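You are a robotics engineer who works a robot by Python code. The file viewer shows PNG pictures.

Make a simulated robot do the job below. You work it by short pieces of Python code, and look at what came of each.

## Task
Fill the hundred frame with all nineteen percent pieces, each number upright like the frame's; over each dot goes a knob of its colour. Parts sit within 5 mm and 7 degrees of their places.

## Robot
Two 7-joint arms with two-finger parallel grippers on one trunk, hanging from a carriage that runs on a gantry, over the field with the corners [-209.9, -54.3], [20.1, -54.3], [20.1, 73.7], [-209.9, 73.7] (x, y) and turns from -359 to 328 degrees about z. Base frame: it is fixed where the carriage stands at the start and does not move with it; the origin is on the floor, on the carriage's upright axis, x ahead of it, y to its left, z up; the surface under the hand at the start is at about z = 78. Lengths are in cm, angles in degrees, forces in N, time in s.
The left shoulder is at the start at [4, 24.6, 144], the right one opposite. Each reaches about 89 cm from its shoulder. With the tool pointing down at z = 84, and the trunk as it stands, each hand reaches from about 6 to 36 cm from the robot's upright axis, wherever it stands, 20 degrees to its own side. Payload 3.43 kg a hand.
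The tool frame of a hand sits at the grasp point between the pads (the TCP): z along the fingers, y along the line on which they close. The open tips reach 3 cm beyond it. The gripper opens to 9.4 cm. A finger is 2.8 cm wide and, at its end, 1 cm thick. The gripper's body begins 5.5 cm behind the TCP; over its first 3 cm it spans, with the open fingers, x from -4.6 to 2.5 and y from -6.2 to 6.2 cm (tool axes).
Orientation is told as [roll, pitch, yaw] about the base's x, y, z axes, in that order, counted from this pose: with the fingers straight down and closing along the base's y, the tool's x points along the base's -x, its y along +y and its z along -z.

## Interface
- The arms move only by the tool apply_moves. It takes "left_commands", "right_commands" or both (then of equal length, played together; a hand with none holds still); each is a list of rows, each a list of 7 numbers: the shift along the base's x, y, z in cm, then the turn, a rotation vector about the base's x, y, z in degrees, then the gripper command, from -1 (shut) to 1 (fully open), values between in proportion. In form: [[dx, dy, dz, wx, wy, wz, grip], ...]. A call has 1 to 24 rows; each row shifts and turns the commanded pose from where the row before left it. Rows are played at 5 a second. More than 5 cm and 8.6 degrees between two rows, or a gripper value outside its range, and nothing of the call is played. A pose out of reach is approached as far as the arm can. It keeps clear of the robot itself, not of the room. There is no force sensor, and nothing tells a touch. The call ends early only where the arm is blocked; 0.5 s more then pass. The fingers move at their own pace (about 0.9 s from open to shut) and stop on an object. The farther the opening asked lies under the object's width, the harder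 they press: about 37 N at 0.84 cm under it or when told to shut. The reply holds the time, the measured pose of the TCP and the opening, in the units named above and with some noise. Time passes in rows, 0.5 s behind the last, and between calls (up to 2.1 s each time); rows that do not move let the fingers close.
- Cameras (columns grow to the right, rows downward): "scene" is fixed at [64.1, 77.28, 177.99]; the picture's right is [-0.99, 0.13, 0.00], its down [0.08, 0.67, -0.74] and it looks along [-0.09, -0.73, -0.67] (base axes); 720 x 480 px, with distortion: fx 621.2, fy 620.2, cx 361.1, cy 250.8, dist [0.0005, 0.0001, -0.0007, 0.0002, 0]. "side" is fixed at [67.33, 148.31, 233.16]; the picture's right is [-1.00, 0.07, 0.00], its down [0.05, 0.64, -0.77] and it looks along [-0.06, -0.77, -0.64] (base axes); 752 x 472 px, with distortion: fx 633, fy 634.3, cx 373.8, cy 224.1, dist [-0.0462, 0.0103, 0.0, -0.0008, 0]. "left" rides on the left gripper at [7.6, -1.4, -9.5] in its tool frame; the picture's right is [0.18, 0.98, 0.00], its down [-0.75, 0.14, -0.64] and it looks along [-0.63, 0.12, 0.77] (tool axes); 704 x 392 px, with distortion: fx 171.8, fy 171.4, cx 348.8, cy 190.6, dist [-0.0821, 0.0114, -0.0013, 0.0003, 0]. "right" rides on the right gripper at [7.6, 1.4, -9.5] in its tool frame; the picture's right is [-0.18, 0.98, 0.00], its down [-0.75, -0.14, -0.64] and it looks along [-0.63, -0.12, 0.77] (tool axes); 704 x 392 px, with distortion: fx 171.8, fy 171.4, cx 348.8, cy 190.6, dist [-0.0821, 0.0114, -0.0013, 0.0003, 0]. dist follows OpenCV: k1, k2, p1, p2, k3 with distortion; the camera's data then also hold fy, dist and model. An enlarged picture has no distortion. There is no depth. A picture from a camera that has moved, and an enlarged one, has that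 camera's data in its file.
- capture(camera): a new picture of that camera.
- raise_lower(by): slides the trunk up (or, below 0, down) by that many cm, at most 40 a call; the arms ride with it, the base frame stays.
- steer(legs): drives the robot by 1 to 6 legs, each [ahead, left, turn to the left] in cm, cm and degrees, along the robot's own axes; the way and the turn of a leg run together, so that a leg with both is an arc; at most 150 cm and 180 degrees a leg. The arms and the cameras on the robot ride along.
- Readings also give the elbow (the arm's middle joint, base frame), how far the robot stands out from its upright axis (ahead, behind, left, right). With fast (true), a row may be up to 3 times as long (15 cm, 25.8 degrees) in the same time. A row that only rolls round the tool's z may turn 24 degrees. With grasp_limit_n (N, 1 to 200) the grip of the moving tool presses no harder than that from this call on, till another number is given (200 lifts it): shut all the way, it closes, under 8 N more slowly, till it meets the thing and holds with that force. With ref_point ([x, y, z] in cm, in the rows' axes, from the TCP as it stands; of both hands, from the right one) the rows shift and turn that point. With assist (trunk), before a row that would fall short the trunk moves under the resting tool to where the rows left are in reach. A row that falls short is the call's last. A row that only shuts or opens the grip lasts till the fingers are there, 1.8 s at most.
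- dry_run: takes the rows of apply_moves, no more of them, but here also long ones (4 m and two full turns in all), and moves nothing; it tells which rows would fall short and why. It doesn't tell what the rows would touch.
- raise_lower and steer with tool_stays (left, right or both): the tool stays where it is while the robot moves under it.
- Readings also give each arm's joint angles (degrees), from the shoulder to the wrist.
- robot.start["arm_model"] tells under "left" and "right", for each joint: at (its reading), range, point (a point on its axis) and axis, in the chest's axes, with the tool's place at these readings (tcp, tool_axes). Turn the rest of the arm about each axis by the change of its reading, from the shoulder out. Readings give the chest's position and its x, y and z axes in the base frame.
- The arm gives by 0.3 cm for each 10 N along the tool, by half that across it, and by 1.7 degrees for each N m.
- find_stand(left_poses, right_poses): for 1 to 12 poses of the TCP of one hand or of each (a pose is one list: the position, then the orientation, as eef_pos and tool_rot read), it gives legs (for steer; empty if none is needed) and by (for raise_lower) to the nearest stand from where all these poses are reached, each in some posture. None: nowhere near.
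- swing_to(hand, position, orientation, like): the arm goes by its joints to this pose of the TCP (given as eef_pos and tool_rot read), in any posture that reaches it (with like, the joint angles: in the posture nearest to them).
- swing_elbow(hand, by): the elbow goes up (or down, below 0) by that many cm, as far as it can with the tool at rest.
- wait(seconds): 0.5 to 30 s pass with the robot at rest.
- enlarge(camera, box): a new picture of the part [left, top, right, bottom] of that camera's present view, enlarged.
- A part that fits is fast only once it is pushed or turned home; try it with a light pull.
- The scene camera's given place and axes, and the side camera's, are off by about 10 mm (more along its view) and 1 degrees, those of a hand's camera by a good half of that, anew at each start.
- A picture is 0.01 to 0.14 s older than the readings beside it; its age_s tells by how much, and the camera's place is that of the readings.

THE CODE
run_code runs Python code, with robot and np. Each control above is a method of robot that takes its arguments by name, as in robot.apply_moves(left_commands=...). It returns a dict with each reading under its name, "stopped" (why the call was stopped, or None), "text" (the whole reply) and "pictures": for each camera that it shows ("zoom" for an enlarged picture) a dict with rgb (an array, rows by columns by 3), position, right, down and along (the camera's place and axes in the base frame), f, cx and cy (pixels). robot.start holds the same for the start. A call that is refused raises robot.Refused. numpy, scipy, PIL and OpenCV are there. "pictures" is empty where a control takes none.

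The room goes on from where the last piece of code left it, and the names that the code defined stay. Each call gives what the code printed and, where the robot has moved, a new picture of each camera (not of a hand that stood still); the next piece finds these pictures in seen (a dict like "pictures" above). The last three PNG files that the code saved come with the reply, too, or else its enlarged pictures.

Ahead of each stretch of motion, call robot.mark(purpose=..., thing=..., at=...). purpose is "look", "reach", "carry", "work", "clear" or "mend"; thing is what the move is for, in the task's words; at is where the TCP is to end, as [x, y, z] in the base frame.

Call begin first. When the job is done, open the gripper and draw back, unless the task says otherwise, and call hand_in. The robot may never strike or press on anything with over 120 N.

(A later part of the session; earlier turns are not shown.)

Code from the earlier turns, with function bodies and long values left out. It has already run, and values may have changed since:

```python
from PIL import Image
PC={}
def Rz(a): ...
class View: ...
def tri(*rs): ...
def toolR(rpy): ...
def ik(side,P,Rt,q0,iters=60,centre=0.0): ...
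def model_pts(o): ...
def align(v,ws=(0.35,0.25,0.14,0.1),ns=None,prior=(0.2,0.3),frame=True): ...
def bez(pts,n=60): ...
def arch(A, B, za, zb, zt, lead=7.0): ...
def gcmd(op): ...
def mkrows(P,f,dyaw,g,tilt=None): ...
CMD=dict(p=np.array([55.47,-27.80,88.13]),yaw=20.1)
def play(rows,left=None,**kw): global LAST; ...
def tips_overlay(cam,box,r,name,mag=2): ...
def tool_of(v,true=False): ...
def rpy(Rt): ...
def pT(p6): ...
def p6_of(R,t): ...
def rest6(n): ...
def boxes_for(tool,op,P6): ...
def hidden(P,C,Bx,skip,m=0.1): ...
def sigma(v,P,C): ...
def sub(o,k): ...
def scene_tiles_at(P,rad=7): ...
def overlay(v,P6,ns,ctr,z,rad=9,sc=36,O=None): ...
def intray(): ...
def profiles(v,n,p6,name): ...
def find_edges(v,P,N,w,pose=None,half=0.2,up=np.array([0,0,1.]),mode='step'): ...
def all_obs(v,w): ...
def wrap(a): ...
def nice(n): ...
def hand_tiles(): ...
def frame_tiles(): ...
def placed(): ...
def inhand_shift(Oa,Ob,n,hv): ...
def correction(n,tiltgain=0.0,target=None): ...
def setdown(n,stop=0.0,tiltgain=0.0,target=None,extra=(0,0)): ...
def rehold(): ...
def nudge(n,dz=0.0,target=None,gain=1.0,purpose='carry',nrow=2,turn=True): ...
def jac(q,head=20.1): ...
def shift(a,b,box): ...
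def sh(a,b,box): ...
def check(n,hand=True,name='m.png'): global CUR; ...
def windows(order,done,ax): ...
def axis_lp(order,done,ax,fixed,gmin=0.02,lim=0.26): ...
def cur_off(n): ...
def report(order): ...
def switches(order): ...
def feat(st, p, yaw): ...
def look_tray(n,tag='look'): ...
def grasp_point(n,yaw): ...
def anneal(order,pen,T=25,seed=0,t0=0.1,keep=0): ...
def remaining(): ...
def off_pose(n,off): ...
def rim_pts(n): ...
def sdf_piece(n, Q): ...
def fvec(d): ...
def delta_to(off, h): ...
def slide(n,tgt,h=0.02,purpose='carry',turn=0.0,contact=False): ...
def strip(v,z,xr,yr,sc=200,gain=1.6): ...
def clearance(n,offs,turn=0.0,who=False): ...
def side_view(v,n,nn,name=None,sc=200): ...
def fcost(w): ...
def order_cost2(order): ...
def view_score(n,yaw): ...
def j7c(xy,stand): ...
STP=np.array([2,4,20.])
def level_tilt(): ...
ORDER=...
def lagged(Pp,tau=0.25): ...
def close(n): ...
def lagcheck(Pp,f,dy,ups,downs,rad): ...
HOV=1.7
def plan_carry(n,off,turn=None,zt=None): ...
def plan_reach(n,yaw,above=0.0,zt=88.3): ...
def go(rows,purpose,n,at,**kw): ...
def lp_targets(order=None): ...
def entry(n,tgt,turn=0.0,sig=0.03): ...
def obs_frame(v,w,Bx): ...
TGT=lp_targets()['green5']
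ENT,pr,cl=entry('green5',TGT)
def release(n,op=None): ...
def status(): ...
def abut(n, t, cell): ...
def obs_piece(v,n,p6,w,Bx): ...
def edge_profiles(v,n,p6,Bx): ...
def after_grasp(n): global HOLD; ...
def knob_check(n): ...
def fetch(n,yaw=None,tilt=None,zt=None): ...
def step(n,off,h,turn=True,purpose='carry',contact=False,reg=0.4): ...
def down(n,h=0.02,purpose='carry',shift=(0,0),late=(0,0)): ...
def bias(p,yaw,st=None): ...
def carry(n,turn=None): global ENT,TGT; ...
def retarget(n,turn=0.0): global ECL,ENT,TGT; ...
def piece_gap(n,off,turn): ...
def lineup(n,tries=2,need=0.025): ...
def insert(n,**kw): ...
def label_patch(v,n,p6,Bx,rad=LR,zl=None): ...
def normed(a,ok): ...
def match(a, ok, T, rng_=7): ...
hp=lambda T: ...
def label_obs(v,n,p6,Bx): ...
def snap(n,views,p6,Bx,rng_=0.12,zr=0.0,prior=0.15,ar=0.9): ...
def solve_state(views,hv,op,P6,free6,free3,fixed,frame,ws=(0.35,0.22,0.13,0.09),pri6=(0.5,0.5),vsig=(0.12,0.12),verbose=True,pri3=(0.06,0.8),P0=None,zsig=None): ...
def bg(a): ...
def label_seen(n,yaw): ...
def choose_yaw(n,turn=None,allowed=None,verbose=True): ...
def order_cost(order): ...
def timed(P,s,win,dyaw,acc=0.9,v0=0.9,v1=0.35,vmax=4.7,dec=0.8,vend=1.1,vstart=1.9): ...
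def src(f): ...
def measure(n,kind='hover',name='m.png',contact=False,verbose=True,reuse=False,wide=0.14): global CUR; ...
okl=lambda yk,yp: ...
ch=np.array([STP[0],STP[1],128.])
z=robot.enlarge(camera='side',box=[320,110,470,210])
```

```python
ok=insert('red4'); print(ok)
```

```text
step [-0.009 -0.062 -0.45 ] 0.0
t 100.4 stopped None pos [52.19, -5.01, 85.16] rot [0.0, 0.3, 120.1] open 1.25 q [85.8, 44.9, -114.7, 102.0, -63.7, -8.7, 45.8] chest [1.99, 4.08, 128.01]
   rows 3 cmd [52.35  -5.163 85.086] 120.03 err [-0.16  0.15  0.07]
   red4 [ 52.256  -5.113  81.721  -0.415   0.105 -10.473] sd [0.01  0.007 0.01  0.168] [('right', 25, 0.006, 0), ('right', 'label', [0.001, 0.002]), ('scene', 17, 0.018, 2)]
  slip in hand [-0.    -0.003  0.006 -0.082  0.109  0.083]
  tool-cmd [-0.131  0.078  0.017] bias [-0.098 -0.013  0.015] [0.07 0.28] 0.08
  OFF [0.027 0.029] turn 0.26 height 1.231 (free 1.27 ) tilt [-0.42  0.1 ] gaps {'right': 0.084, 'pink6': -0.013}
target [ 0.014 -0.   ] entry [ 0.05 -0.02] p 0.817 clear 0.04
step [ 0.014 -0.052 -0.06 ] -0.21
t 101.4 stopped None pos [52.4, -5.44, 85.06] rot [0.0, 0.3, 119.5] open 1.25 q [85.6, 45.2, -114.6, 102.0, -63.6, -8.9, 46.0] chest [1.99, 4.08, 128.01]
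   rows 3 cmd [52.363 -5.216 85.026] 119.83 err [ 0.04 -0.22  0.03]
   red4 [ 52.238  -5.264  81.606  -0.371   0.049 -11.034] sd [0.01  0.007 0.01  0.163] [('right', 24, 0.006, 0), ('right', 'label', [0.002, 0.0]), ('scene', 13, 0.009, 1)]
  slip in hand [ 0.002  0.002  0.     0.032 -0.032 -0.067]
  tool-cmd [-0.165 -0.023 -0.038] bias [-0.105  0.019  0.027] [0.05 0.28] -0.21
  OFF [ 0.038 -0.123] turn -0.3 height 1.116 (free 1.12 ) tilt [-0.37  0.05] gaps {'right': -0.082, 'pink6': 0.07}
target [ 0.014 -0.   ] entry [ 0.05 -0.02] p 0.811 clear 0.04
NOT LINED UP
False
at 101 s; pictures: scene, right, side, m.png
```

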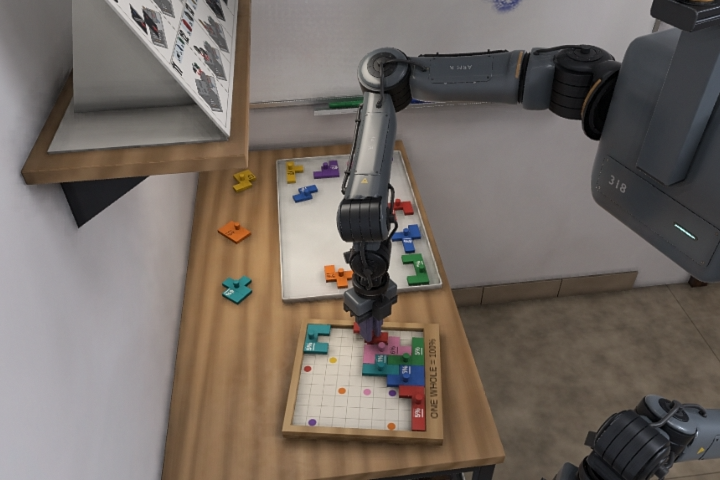

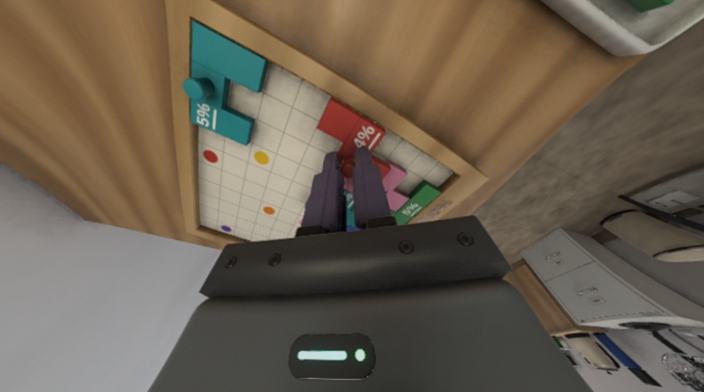

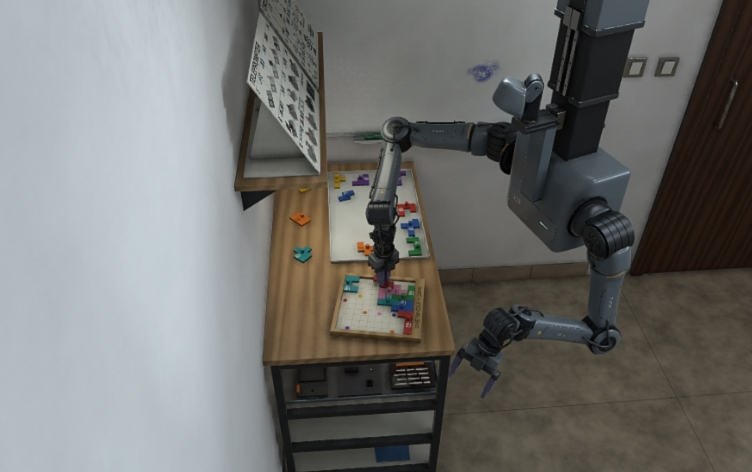

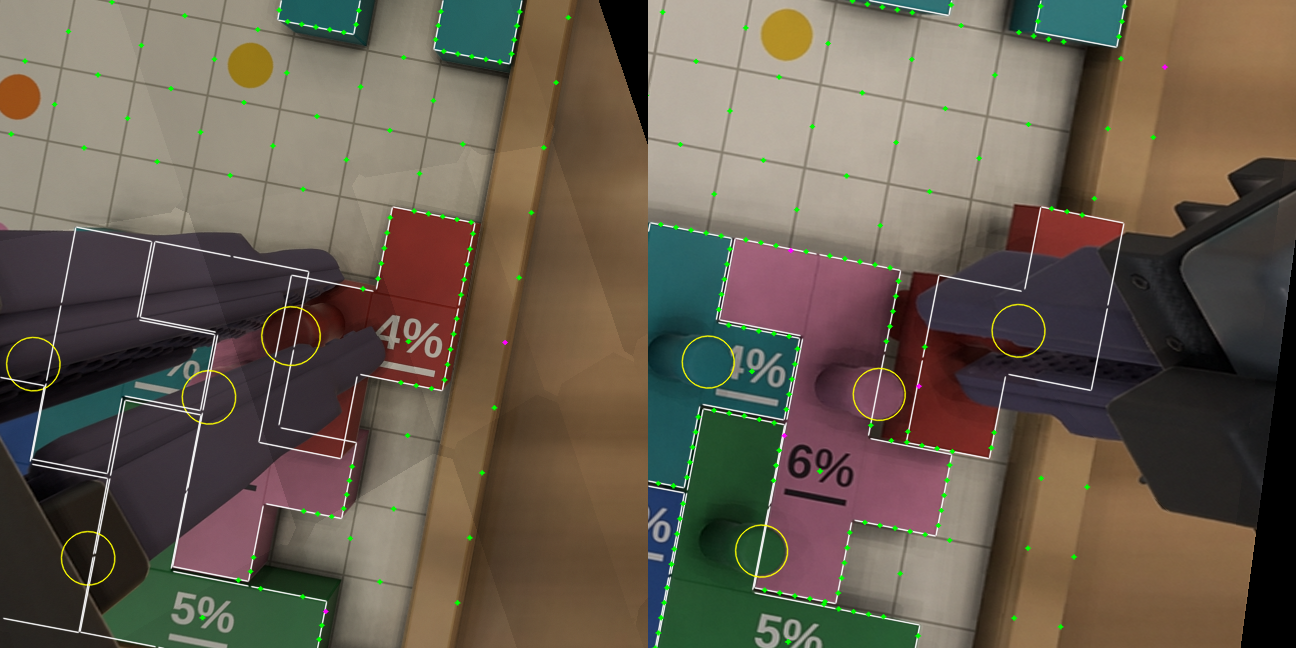

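```python
down('red4',shift=(0.005,0.055),late=(-0.01,0.03))
```

```text
t 102.8 stopped None pos [52.29, -5.11, 84.06] rot [0.0, 0.3, 119.5] open 1.25 q [84.3, 44.3, -114.8, 100.5, -62.5, -9.3, 45.4] chest [1.99, 4.08, 128.01]
   rows 5 cmd [52.374 -5.131 83.931] 119.83 err [-0.08  0.02  0.13]
   red4 [ 52.318  -5.065  80.55   -0.377   0.022 -10.908] sd [0.01  0.007 0.01  0.166] [('right', 25, 0.002, 0), ('right', 'label', [0.002, -0.002]), ('scene', 5, 0.003, 0)]
  shifted pink6 [-0.003  0.056] 0.01 [('scene', [-0.004, 0.07])]
  slip in hand [-0.     0.006 -0.001 -0.009 -0.024  0.094]
  tool-cmd [-0.096  0.09   0.002] bias [-0.125 -0.031 -0.002] [0.05 0.28] -0.18
  OFF [0.079 0.088] turn -0.18 height 0.06 (free 0.08 ) tilt [-0.38  0.02] gaps {'right': 0.138, 'pink6': -0.008}
at 103 s; pictures: scene, right, side, m.png
```

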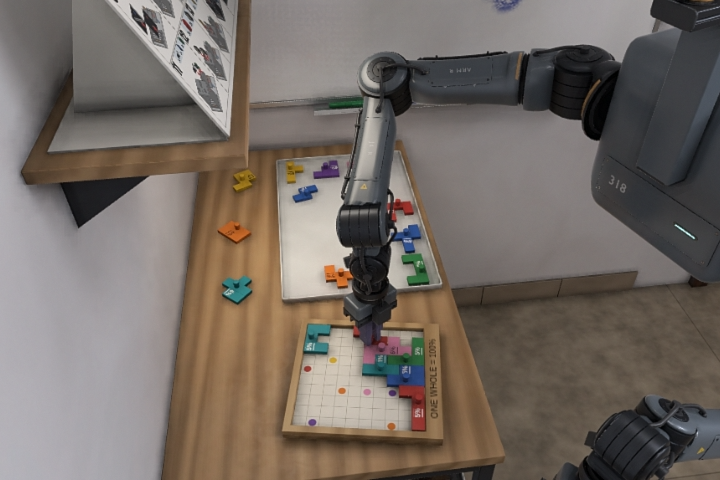

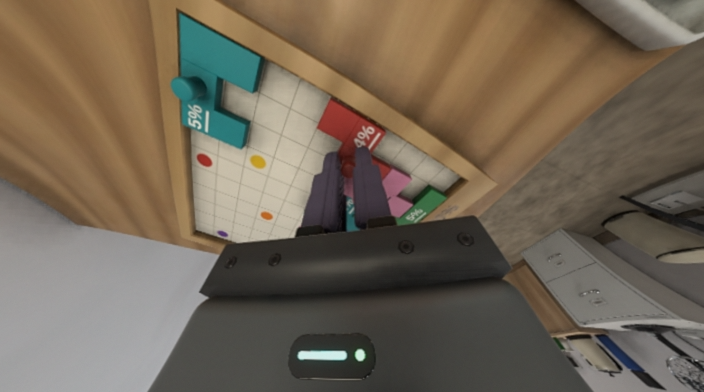

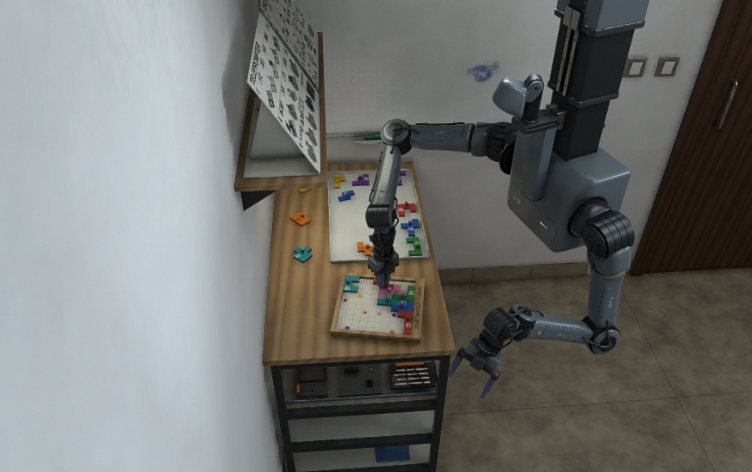

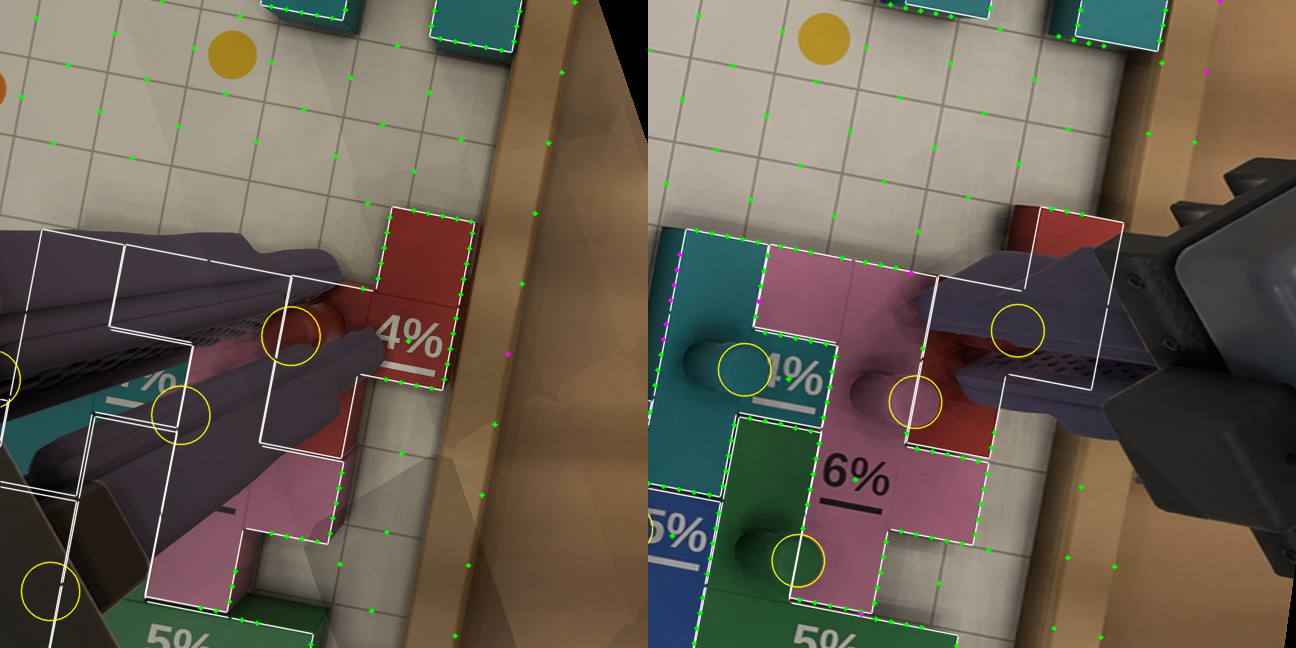

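```python
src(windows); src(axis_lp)
PC['red4']['placed']=True; PC['red4']['held']=False; old=PC['red4']['pose'].copy()
for o in [CUR['off'],np.array([0.02,0.0])]:
    PC['red4']['pose']=off_pose('red4',o); print(o); report(remaining())
PC['red4']['placed']=False; PC['red4']['held']=True; PC['red4']['pose']=old
status()
```

```text
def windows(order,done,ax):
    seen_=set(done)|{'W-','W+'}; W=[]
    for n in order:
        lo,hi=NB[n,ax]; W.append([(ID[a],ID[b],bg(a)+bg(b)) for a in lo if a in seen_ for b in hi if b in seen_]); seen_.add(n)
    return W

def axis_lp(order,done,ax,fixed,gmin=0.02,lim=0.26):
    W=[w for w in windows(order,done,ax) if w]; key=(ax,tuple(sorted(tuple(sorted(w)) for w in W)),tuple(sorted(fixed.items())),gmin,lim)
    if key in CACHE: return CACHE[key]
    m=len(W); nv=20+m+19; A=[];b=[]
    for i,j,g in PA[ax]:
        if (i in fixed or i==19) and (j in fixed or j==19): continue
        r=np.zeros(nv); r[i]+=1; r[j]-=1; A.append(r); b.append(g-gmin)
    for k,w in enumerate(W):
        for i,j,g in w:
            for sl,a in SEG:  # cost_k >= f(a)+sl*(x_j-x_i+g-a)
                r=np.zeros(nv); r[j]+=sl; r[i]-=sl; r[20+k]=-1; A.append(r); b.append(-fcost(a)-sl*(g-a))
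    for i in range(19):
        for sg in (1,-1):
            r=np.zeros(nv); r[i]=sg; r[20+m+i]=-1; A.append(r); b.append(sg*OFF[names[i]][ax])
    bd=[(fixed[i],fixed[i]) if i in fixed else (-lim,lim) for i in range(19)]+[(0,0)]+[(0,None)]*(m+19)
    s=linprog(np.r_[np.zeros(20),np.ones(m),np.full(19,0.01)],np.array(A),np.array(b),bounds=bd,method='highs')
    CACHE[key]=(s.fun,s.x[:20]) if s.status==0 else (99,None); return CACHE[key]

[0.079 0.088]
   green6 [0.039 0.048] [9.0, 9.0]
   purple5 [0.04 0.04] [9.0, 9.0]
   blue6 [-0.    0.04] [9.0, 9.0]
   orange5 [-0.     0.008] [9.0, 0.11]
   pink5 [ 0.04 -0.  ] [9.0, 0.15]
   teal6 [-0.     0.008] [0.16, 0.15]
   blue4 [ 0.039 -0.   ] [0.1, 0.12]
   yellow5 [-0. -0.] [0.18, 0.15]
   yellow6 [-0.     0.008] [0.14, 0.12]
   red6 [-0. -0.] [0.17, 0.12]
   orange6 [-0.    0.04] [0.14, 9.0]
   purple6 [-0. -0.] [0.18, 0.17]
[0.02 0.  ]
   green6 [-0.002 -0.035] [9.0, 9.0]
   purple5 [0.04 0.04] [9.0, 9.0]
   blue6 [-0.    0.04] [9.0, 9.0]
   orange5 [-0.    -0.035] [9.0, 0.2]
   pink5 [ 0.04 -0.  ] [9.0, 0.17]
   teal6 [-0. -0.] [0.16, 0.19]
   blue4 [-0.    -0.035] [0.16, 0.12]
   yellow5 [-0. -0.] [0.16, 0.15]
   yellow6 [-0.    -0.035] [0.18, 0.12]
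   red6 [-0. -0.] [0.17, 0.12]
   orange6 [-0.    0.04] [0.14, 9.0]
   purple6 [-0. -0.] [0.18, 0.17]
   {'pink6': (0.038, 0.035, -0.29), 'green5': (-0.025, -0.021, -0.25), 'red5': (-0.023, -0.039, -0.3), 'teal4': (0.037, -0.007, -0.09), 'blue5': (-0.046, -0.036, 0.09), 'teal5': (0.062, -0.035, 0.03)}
at 103 s; pictures: none, as the robot has not moved
```

```python
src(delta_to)
step('red4',np.array([0.025,-0.01]),0.015,reg=0.,contact=True); status()
```

```text
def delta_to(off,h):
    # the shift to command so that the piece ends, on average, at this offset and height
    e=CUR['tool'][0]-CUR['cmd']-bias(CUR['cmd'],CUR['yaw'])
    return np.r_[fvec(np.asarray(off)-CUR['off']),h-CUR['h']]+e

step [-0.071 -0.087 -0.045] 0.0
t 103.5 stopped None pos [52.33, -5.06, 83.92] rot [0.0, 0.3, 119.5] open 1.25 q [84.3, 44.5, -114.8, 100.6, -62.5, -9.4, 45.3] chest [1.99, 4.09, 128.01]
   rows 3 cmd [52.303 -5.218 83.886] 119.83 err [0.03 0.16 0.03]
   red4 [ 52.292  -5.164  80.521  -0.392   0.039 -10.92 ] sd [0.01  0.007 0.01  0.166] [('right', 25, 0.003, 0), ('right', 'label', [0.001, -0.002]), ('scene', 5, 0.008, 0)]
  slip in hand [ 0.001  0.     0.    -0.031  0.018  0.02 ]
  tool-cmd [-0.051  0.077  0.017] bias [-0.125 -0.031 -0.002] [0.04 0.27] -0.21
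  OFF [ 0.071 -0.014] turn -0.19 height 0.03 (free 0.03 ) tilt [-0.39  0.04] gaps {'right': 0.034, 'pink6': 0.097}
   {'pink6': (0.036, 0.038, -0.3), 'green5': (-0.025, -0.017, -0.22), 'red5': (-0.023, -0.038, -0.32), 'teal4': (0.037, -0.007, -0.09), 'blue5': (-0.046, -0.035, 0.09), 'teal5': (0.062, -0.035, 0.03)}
at 104 s; pictures: scene, side, m.png
```

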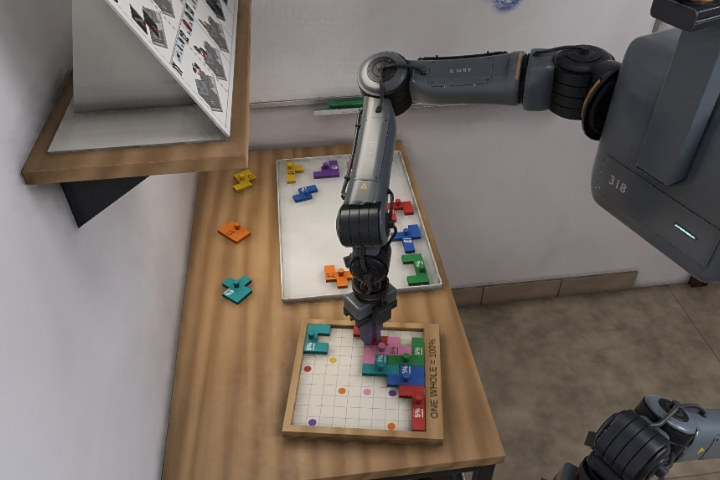

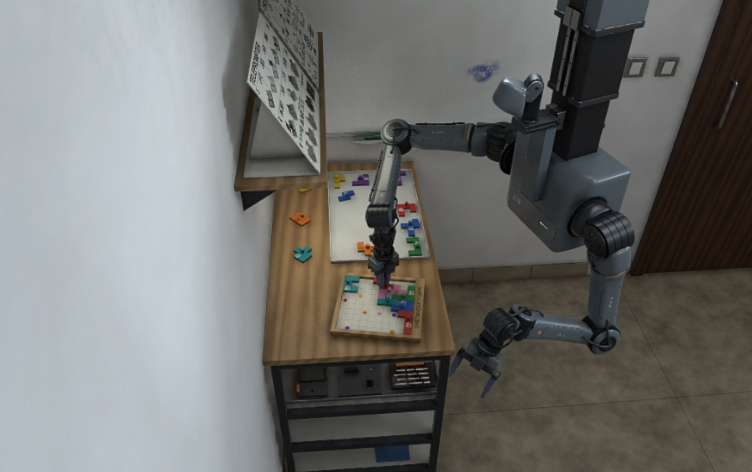

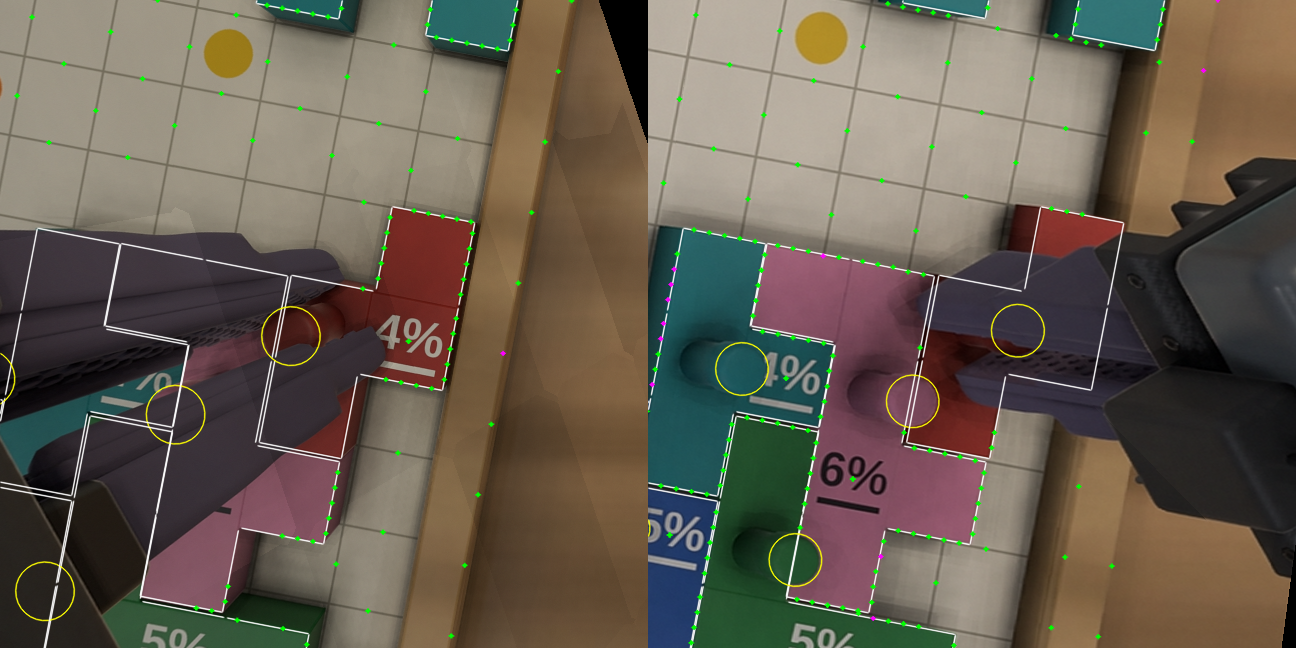

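```python
release('red4')
assert abs(CUR['zfree'])<0.15
report(remaining()); choose_yaw('green6')
fetch('green6',yaw=131)
```

```text
t 104.3 stopped None pos [52.33, -5.07, 83.92] rot [0.0, 0.3, 119.5] open 3.16 q [84.3, 44.5, -114.8, 100.6, -62.5, -9.4, 45.3] chest [1.99, 4.08, 128.01]
   rows 1 cmd [52.303 -5.218 83.886] 119.83 err [0.03 0.15 0.03]
   red4 [ 52.305  -5.18   80.491   0.002   0.001 -11.037] sd [0.009 0.006 0.003 0.147] [('right', 28, 0.005, 0), ('right', 'label', [0.001, -0.005])]
  tool-cmd [-0.054  0.069  0.013] bias [-0.125 -0.031 -0.002] [0.04 0.27] -0.21
  OFF [ 0.088 -0.028] turn -0.3 height 0.0 (free -0.02 ) tilt [0. 0.] gaps {'right': 0.013, 'pink6': 0.115}
   {'pink6': (0.034, 0.041, -0.26), 'green5': (-0.026, -0.014, -0.18), 'red5': (-0.023, -0.038, -0.33), 'teal4': (0.037, -0.01, -0.08), 'red4': (0.088, -0.028, -0.3), 'blue5': (-0.046, -0.035, 0.09), 'teal5': (0.063, -0.036, 0.04)}
   green6 [ 0.048 -0.036] [9.0, 9.0]
   purple5 [0.04 0.04] [9.0, 9.0]
   blue6 [0.008 0.04 ] [9.0, 9.0]
   orange5 [ 0.008 -0.036] [9.0, 0.2]
   pink5 [ 0.048 -0.   ] [9.0, 0.17]
   teal6 [-0. -0.] [0.15, 0.2]
   blue4 [ 0.048 -0.036] [0.1, 0.12]
   yellow5 [-0. -0.] [0.18, 0.14]
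   yellow6 [ 0.008 -0.036] [0.14, 0.12]
   red6 [-0. -0.] [0.16, 0.12]
   orange6 [-0.    0.04] [0.15, 9.0]
   purple6 [-0. -0.] [0.19, 0.17]
c 144 163 [(131, 120, 0.01, 0.7, 0.0), (146, 135, 0.011, 0.5, 0.0), (116, 105, 0.015, 0.8, 0.0), (101, 90, 0.015, 0.9, 0.0), (86, 75, 0.015, 0.9, 0.0), (161, 150, 0.012, 0.4, 0.0), (71, 60, 0.018, 0.8, 0.0), (176, 165, 0.012, 0.2, 0.0)]
rows 13 lag [0.11 0.19]
yaw 131
t 107.3 stopped None pos [37.87, -24.62, 82.79] rot [-0.3, 0.3, 130.7] open 3.16 q [80.1, 85.4, -123.6, 127.0, -53.2, -25.5, 12.8] chest [2.01, 4.0, 128.29]
   rows 13 cmd [ 37.861 -24.774  82.879] 131.0 err [ 0.01  0.15 -0.09]
  knob in the tool [-0.004  0.001  3.361] edge points 42
t 108.7 stopped None pos [37.87, -24.64, 82.79] rot [-0.2, 0.2, 130.9] open 1.27 q [80.0, 85.4, -123.5, 127.0, -53.2, -25.5, 12.7] chest [2.01, 3.99, 128.29]
   rows 1 cmd [ 37.861 -24.774  82.879] 131.0 err [ 0.01  0.13 -0.09]
   green6 [ 37.782 -24.786  79.497   0.013  -0.019  -0.135] sd [0.008 0.01  0.003 0.085] [('right', 43, 0.004, 0), ('right', 'label', [0.001, -0.002]), ('scene', 37, 0.007, 0)]
  moved by grasp [ 0.028 -0.008 -0.166] in hand [-0.011 -0.046  3.334] tool-cmd [-0.123 -0.043 -0.049] [-0.143  0.291] -0.24 ref pts 20
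at 109 s; pictures: scene, right, side, m.png, g.png
```

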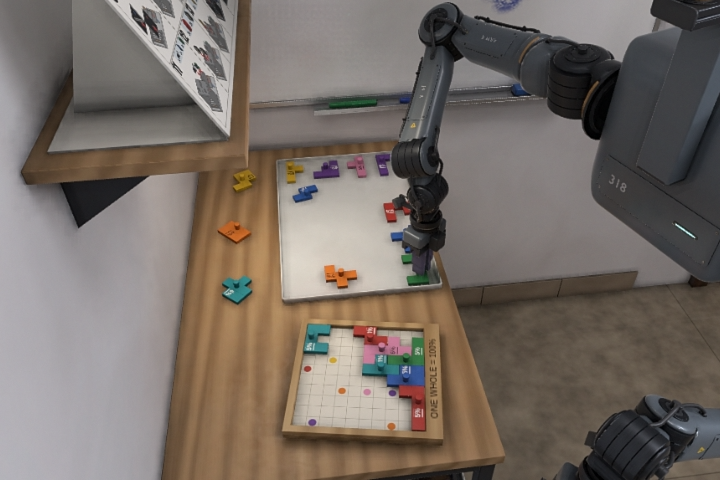

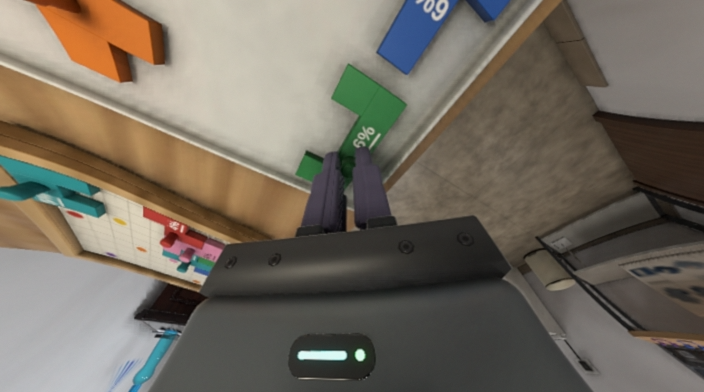

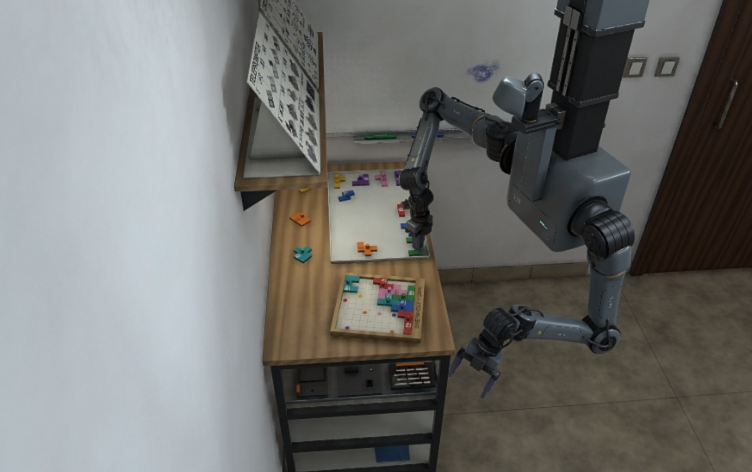

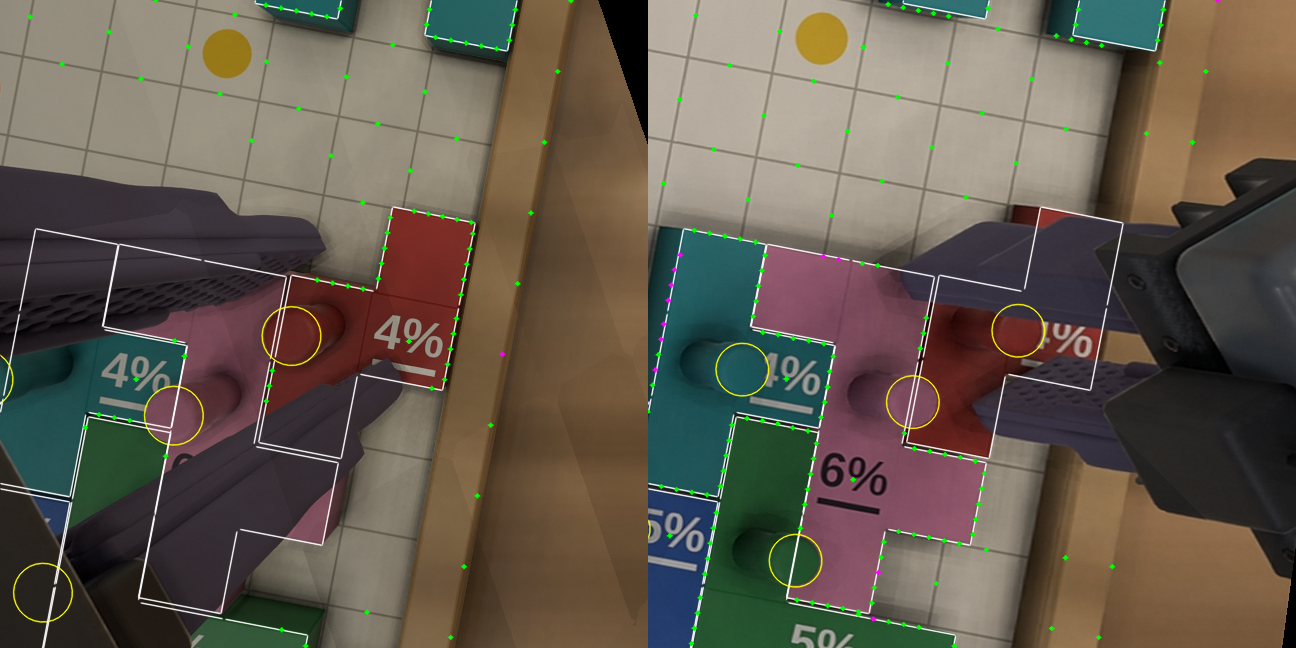

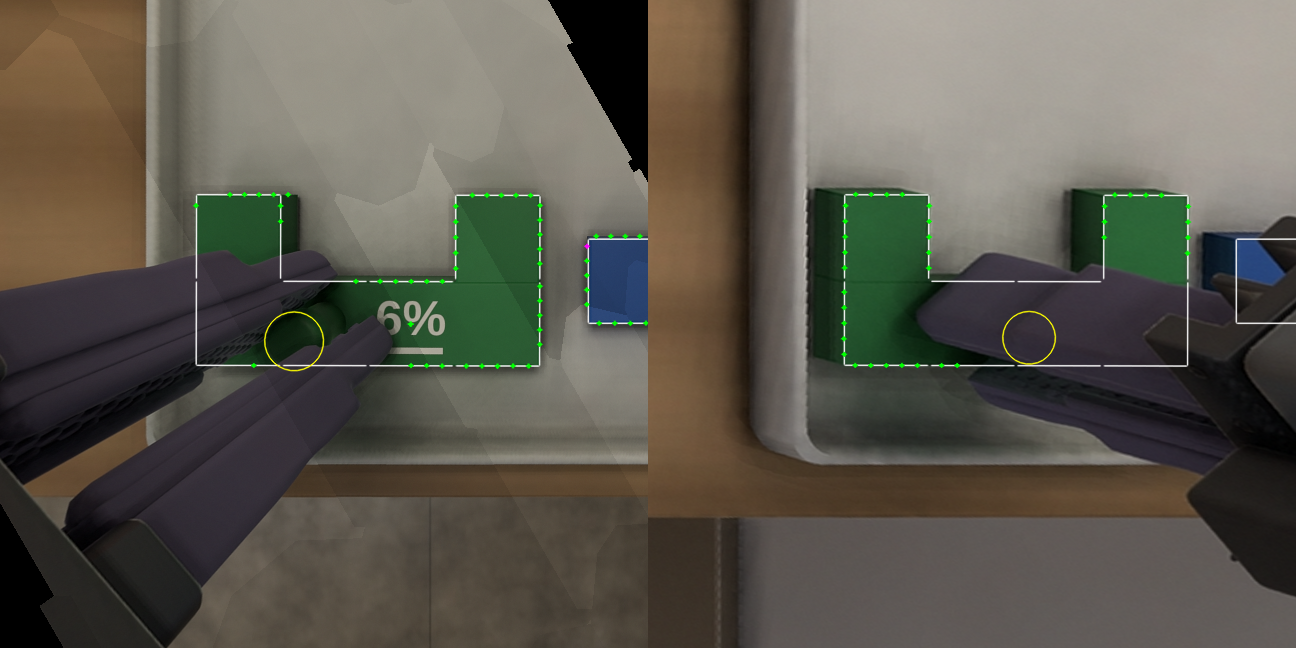

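```python
def carry(n,turn=None,ent=None):
    global TGT,ENT
    TGT=lp_targets()[n]; ENT,pr,cl=entry(n,TGT)
    rows,B=plan_carry(n,ENT if ent is None else np.asarray(ent),turn); go(rows,'carry',n,B-[0,0,HOV]); measure(n); retarget(n)
carry('green6',ent=(0.2,0.1))
```

```text
rows 14 lag [0.   0.1  0.28]
t 112.0 stopped None pos [55.74, -0.68, 85.47] rot [0.1, 0.2, 120.4] open 1.26 q [82.8, 37.8, -108.4, 91.1, -67.5, -6.2, 42.6] chest [1.96, 4.02, 128.1]
   rows 14 cmd [55.762 -0.797 85.525] 120.4 err [-0.02  0.12 -0.06]
   green6 [ 55.655  -0.747  82.187   0.141   0.238 -10.419] sd [0.006 0.006 0.009 0.094] [('right', 43, 0.005, 0), ('right', 'label', [0.002, -0.006]), ('scene', 26, 0.003, 0)]
  slip in hand [-0.005  0.005 -0.004  0.134 -0.03  -0.013]
  tool-cmd [-0.138  0.027 -0.001] bias [-0.121 -0.032 -0.001] [0.1  0.17] 0.08
  OFF [0.156 0.152] turn 0.32 height 1.696 (free 1.7 ) tilt [0.14 0.24] gaps {'pink6': 0.163, 'teal4': 0.158, 'red4': 0.147}
target [ 0.055 -0.03 ] entry [0.11 0.  ] p 0.994 clear 0.079
at 112 s; pictures: scene, right, side, m.png
```

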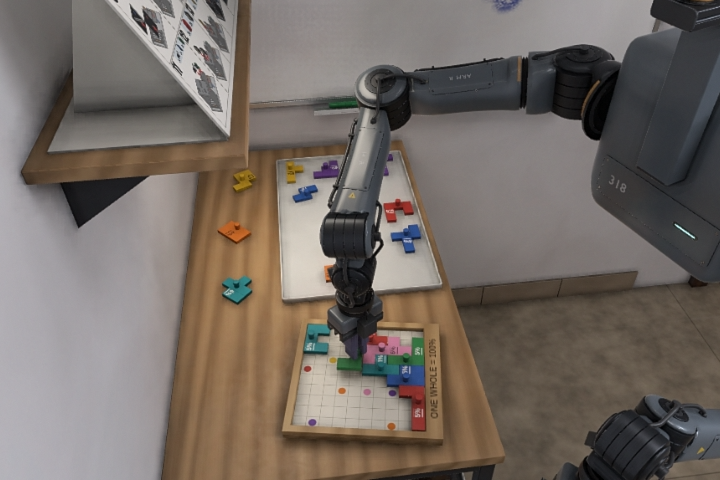

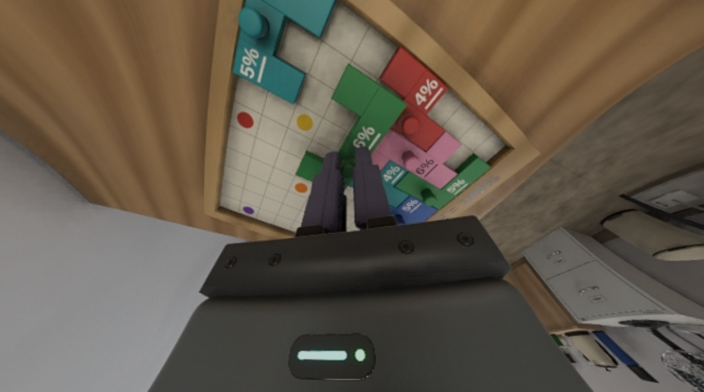

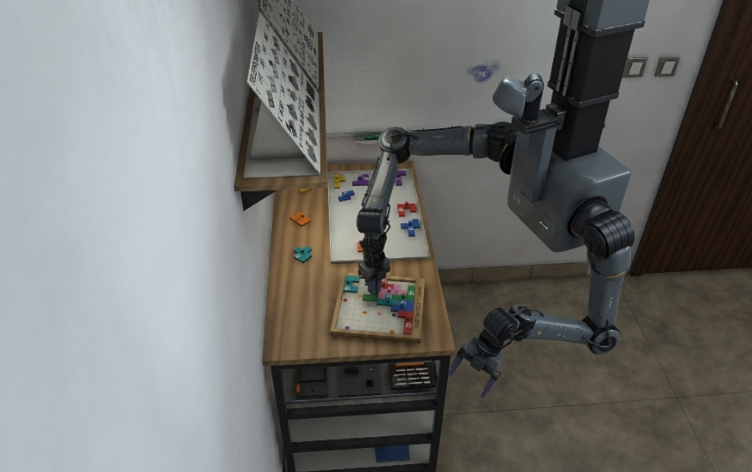

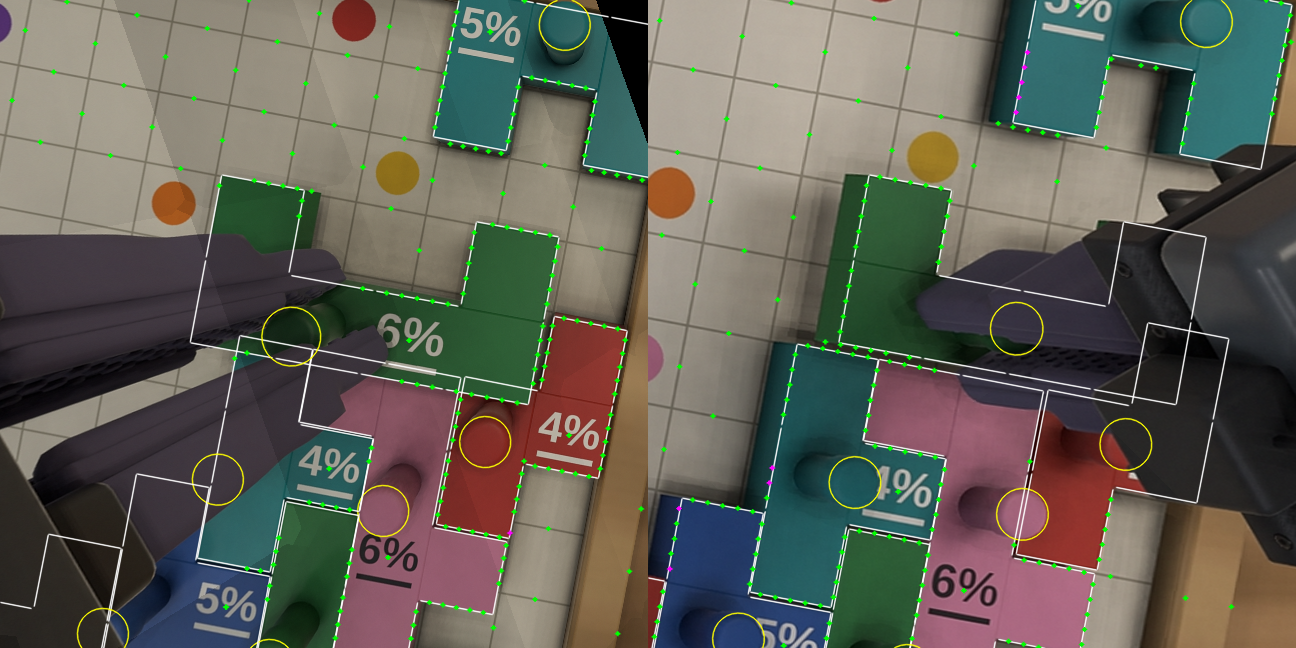

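```python
def down(n,h=0.02,purpose='carry',shift=(0,0),late=(0,0),w=0.):
    dz=h-CUR['h']; s=fvec(shift); l=fvec(late)
    rows=[[*map(float,s*a+l*c),float(dz*b),0,0,float(w*a),-1] for a,b,c in ((1,0.1,0),(0,0.2,0),(0,0.3,0),(0,0.27,0.5),(0,0.13,0.5))]
    go(rows,purpose,n,CMD['p']+[*(s+l),dz]); measure(n,contact=True)
down('green6',shift=(0,-0.07),late=(-0.19,-0.11),w=-0.2); status()
```

```text
t 113.3 stopped None pos [55.44, -0.93, 83.8] rot [-0.1, 0.2, 120.0] open 1.26 q [81.3, 37.1, -109.8, 89.7, -65.0, -6.9, 42.4] chest [1.94, 3.98, 128.38]
   rows 5 cmd [55.542 -0.938 83.849] 120.2 err [-0.1   0.01 -0.05]
   green6 [ 55.469  -0.877  80.506   0.344   0.248 -10.947] sd [0.006 0.006 0.009 0.1  ] [('right', 38, 0.007, 0), ('right', 'label', [0.002, -0.005]), ('scene', 18, 0.009, 7)]
  slip in hand [-0.002 -0.001  0.003  0.1   -0.033 -0.073]
  tool-cmd [-0.105  0.034 -0.005] bias [-0.111 -0.005  0.016] [0.08 0.11] -0.19
  OFF [-0.005 -0.011] turn -0.21 height 0.016 (free 0.05 ) tilt [0.34 0.25] gaps {'pink6': 0.008, 'teal4': 0.03, 'red4': -0.026}
   {'pink6': (0.037, 0.044, -0.13), 'green5': (-0.03, -0.016, -0.1), 'red5': (-0.022, -0.038, -0.35), 'teal4': (0.031, -0.011, -0.06), 'red4': (0.062, -0.025, -0.28), 'blue5': (-0.046, -0.035, 0.1), 'teal5': (0.063, -0.034, 0.06)}
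at 113 s; pictures: scene, right, side, m.png
```

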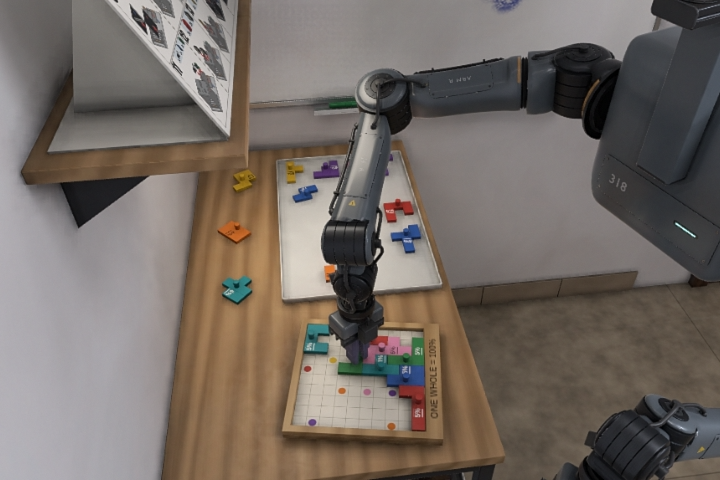

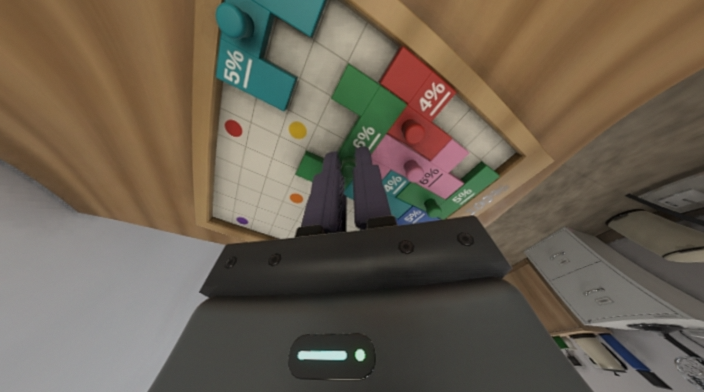

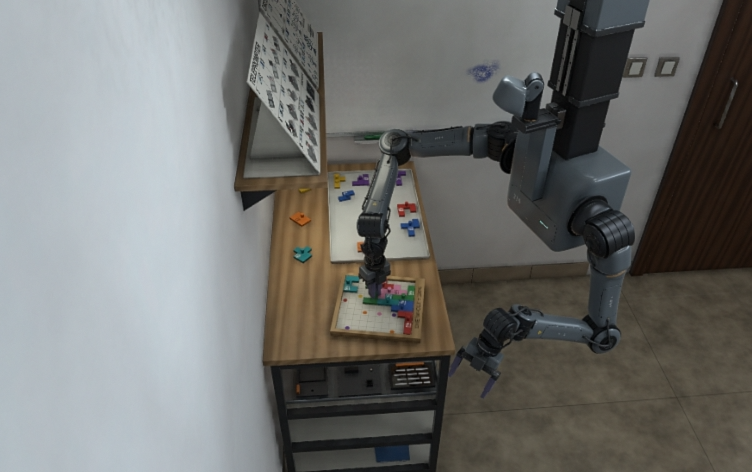

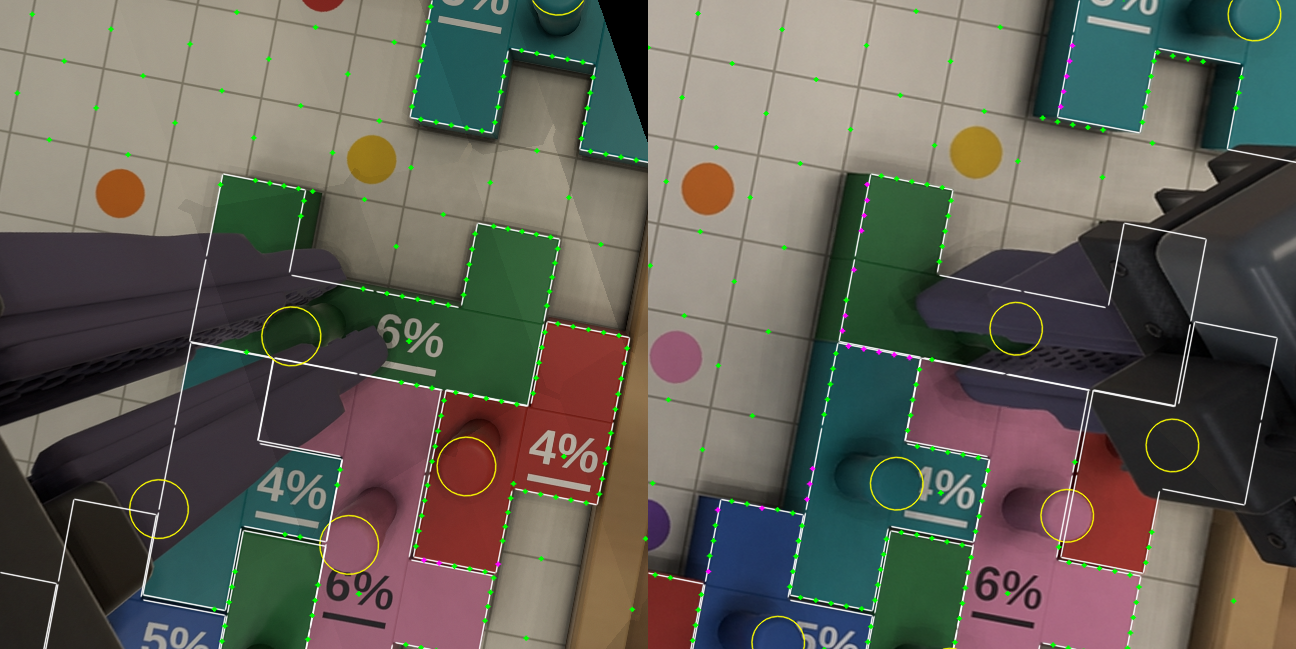

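```python
release('green6'); assert abs(CUR['zfree'])<0.15
report(remaining())
r=robot.capture(camera='left'); pl=r['pictures']['left']; Image.fromarray(pl['rgb']).save('a.png')
print({k:v for k,v in pl.items() if k!='rgb'})
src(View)
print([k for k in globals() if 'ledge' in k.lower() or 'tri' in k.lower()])
```

```text
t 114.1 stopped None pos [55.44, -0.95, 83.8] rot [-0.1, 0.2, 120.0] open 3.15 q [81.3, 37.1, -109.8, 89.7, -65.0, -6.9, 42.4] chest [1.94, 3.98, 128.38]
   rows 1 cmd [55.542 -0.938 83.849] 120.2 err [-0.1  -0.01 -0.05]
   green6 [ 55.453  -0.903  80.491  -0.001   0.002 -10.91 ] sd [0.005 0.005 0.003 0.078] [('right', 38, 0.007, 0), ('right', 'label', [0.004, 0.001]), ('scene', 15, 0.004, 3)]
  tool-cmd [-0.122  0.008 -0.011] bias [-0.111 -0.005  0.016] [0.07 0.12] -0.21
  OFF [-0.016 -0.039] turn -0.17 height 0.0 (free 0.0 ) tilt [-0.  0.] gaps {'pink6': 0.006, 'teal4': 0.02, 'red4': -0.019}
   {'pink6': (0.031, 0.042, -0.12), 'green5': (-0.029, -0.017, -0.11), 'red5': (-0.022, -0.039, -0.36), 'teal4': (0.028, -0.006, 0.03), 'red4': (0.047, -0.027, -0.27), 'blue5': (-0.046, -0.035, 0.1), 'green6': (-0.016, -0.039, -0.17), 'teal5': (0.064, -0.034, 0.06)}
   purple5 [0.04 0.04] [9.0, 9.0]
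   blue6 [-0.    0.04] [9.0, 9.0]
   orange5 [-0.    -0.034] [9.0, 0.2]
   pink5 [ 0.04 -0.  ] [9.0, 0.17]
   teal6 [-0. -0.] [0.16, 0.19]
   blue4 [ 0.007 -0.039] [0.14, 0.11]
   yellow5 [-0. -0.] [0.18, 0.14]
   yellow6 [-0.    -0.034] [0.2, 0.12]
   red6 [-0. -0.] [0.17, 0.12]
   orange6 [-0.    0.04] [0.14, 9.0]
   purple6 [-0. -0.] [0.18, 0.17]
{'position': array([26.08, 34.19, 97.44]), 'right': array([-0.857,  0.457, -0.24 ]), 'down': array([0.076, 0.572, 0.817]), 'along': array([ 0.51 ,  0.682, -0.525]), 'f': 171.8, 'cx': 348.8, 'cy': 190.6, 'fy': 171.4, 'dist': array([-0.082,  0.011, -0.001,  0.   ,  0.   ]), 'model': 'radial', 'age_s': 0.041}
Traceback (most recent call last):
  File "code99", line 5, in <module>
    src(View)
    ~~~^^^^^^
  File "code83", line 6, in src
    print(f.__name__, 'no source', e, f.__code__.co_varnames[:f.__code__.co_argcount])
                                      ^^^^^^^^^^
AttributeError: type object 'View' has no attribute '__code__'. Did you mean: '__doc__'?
at 114 s; pictures: scene, right, side, m.png, a.png
```

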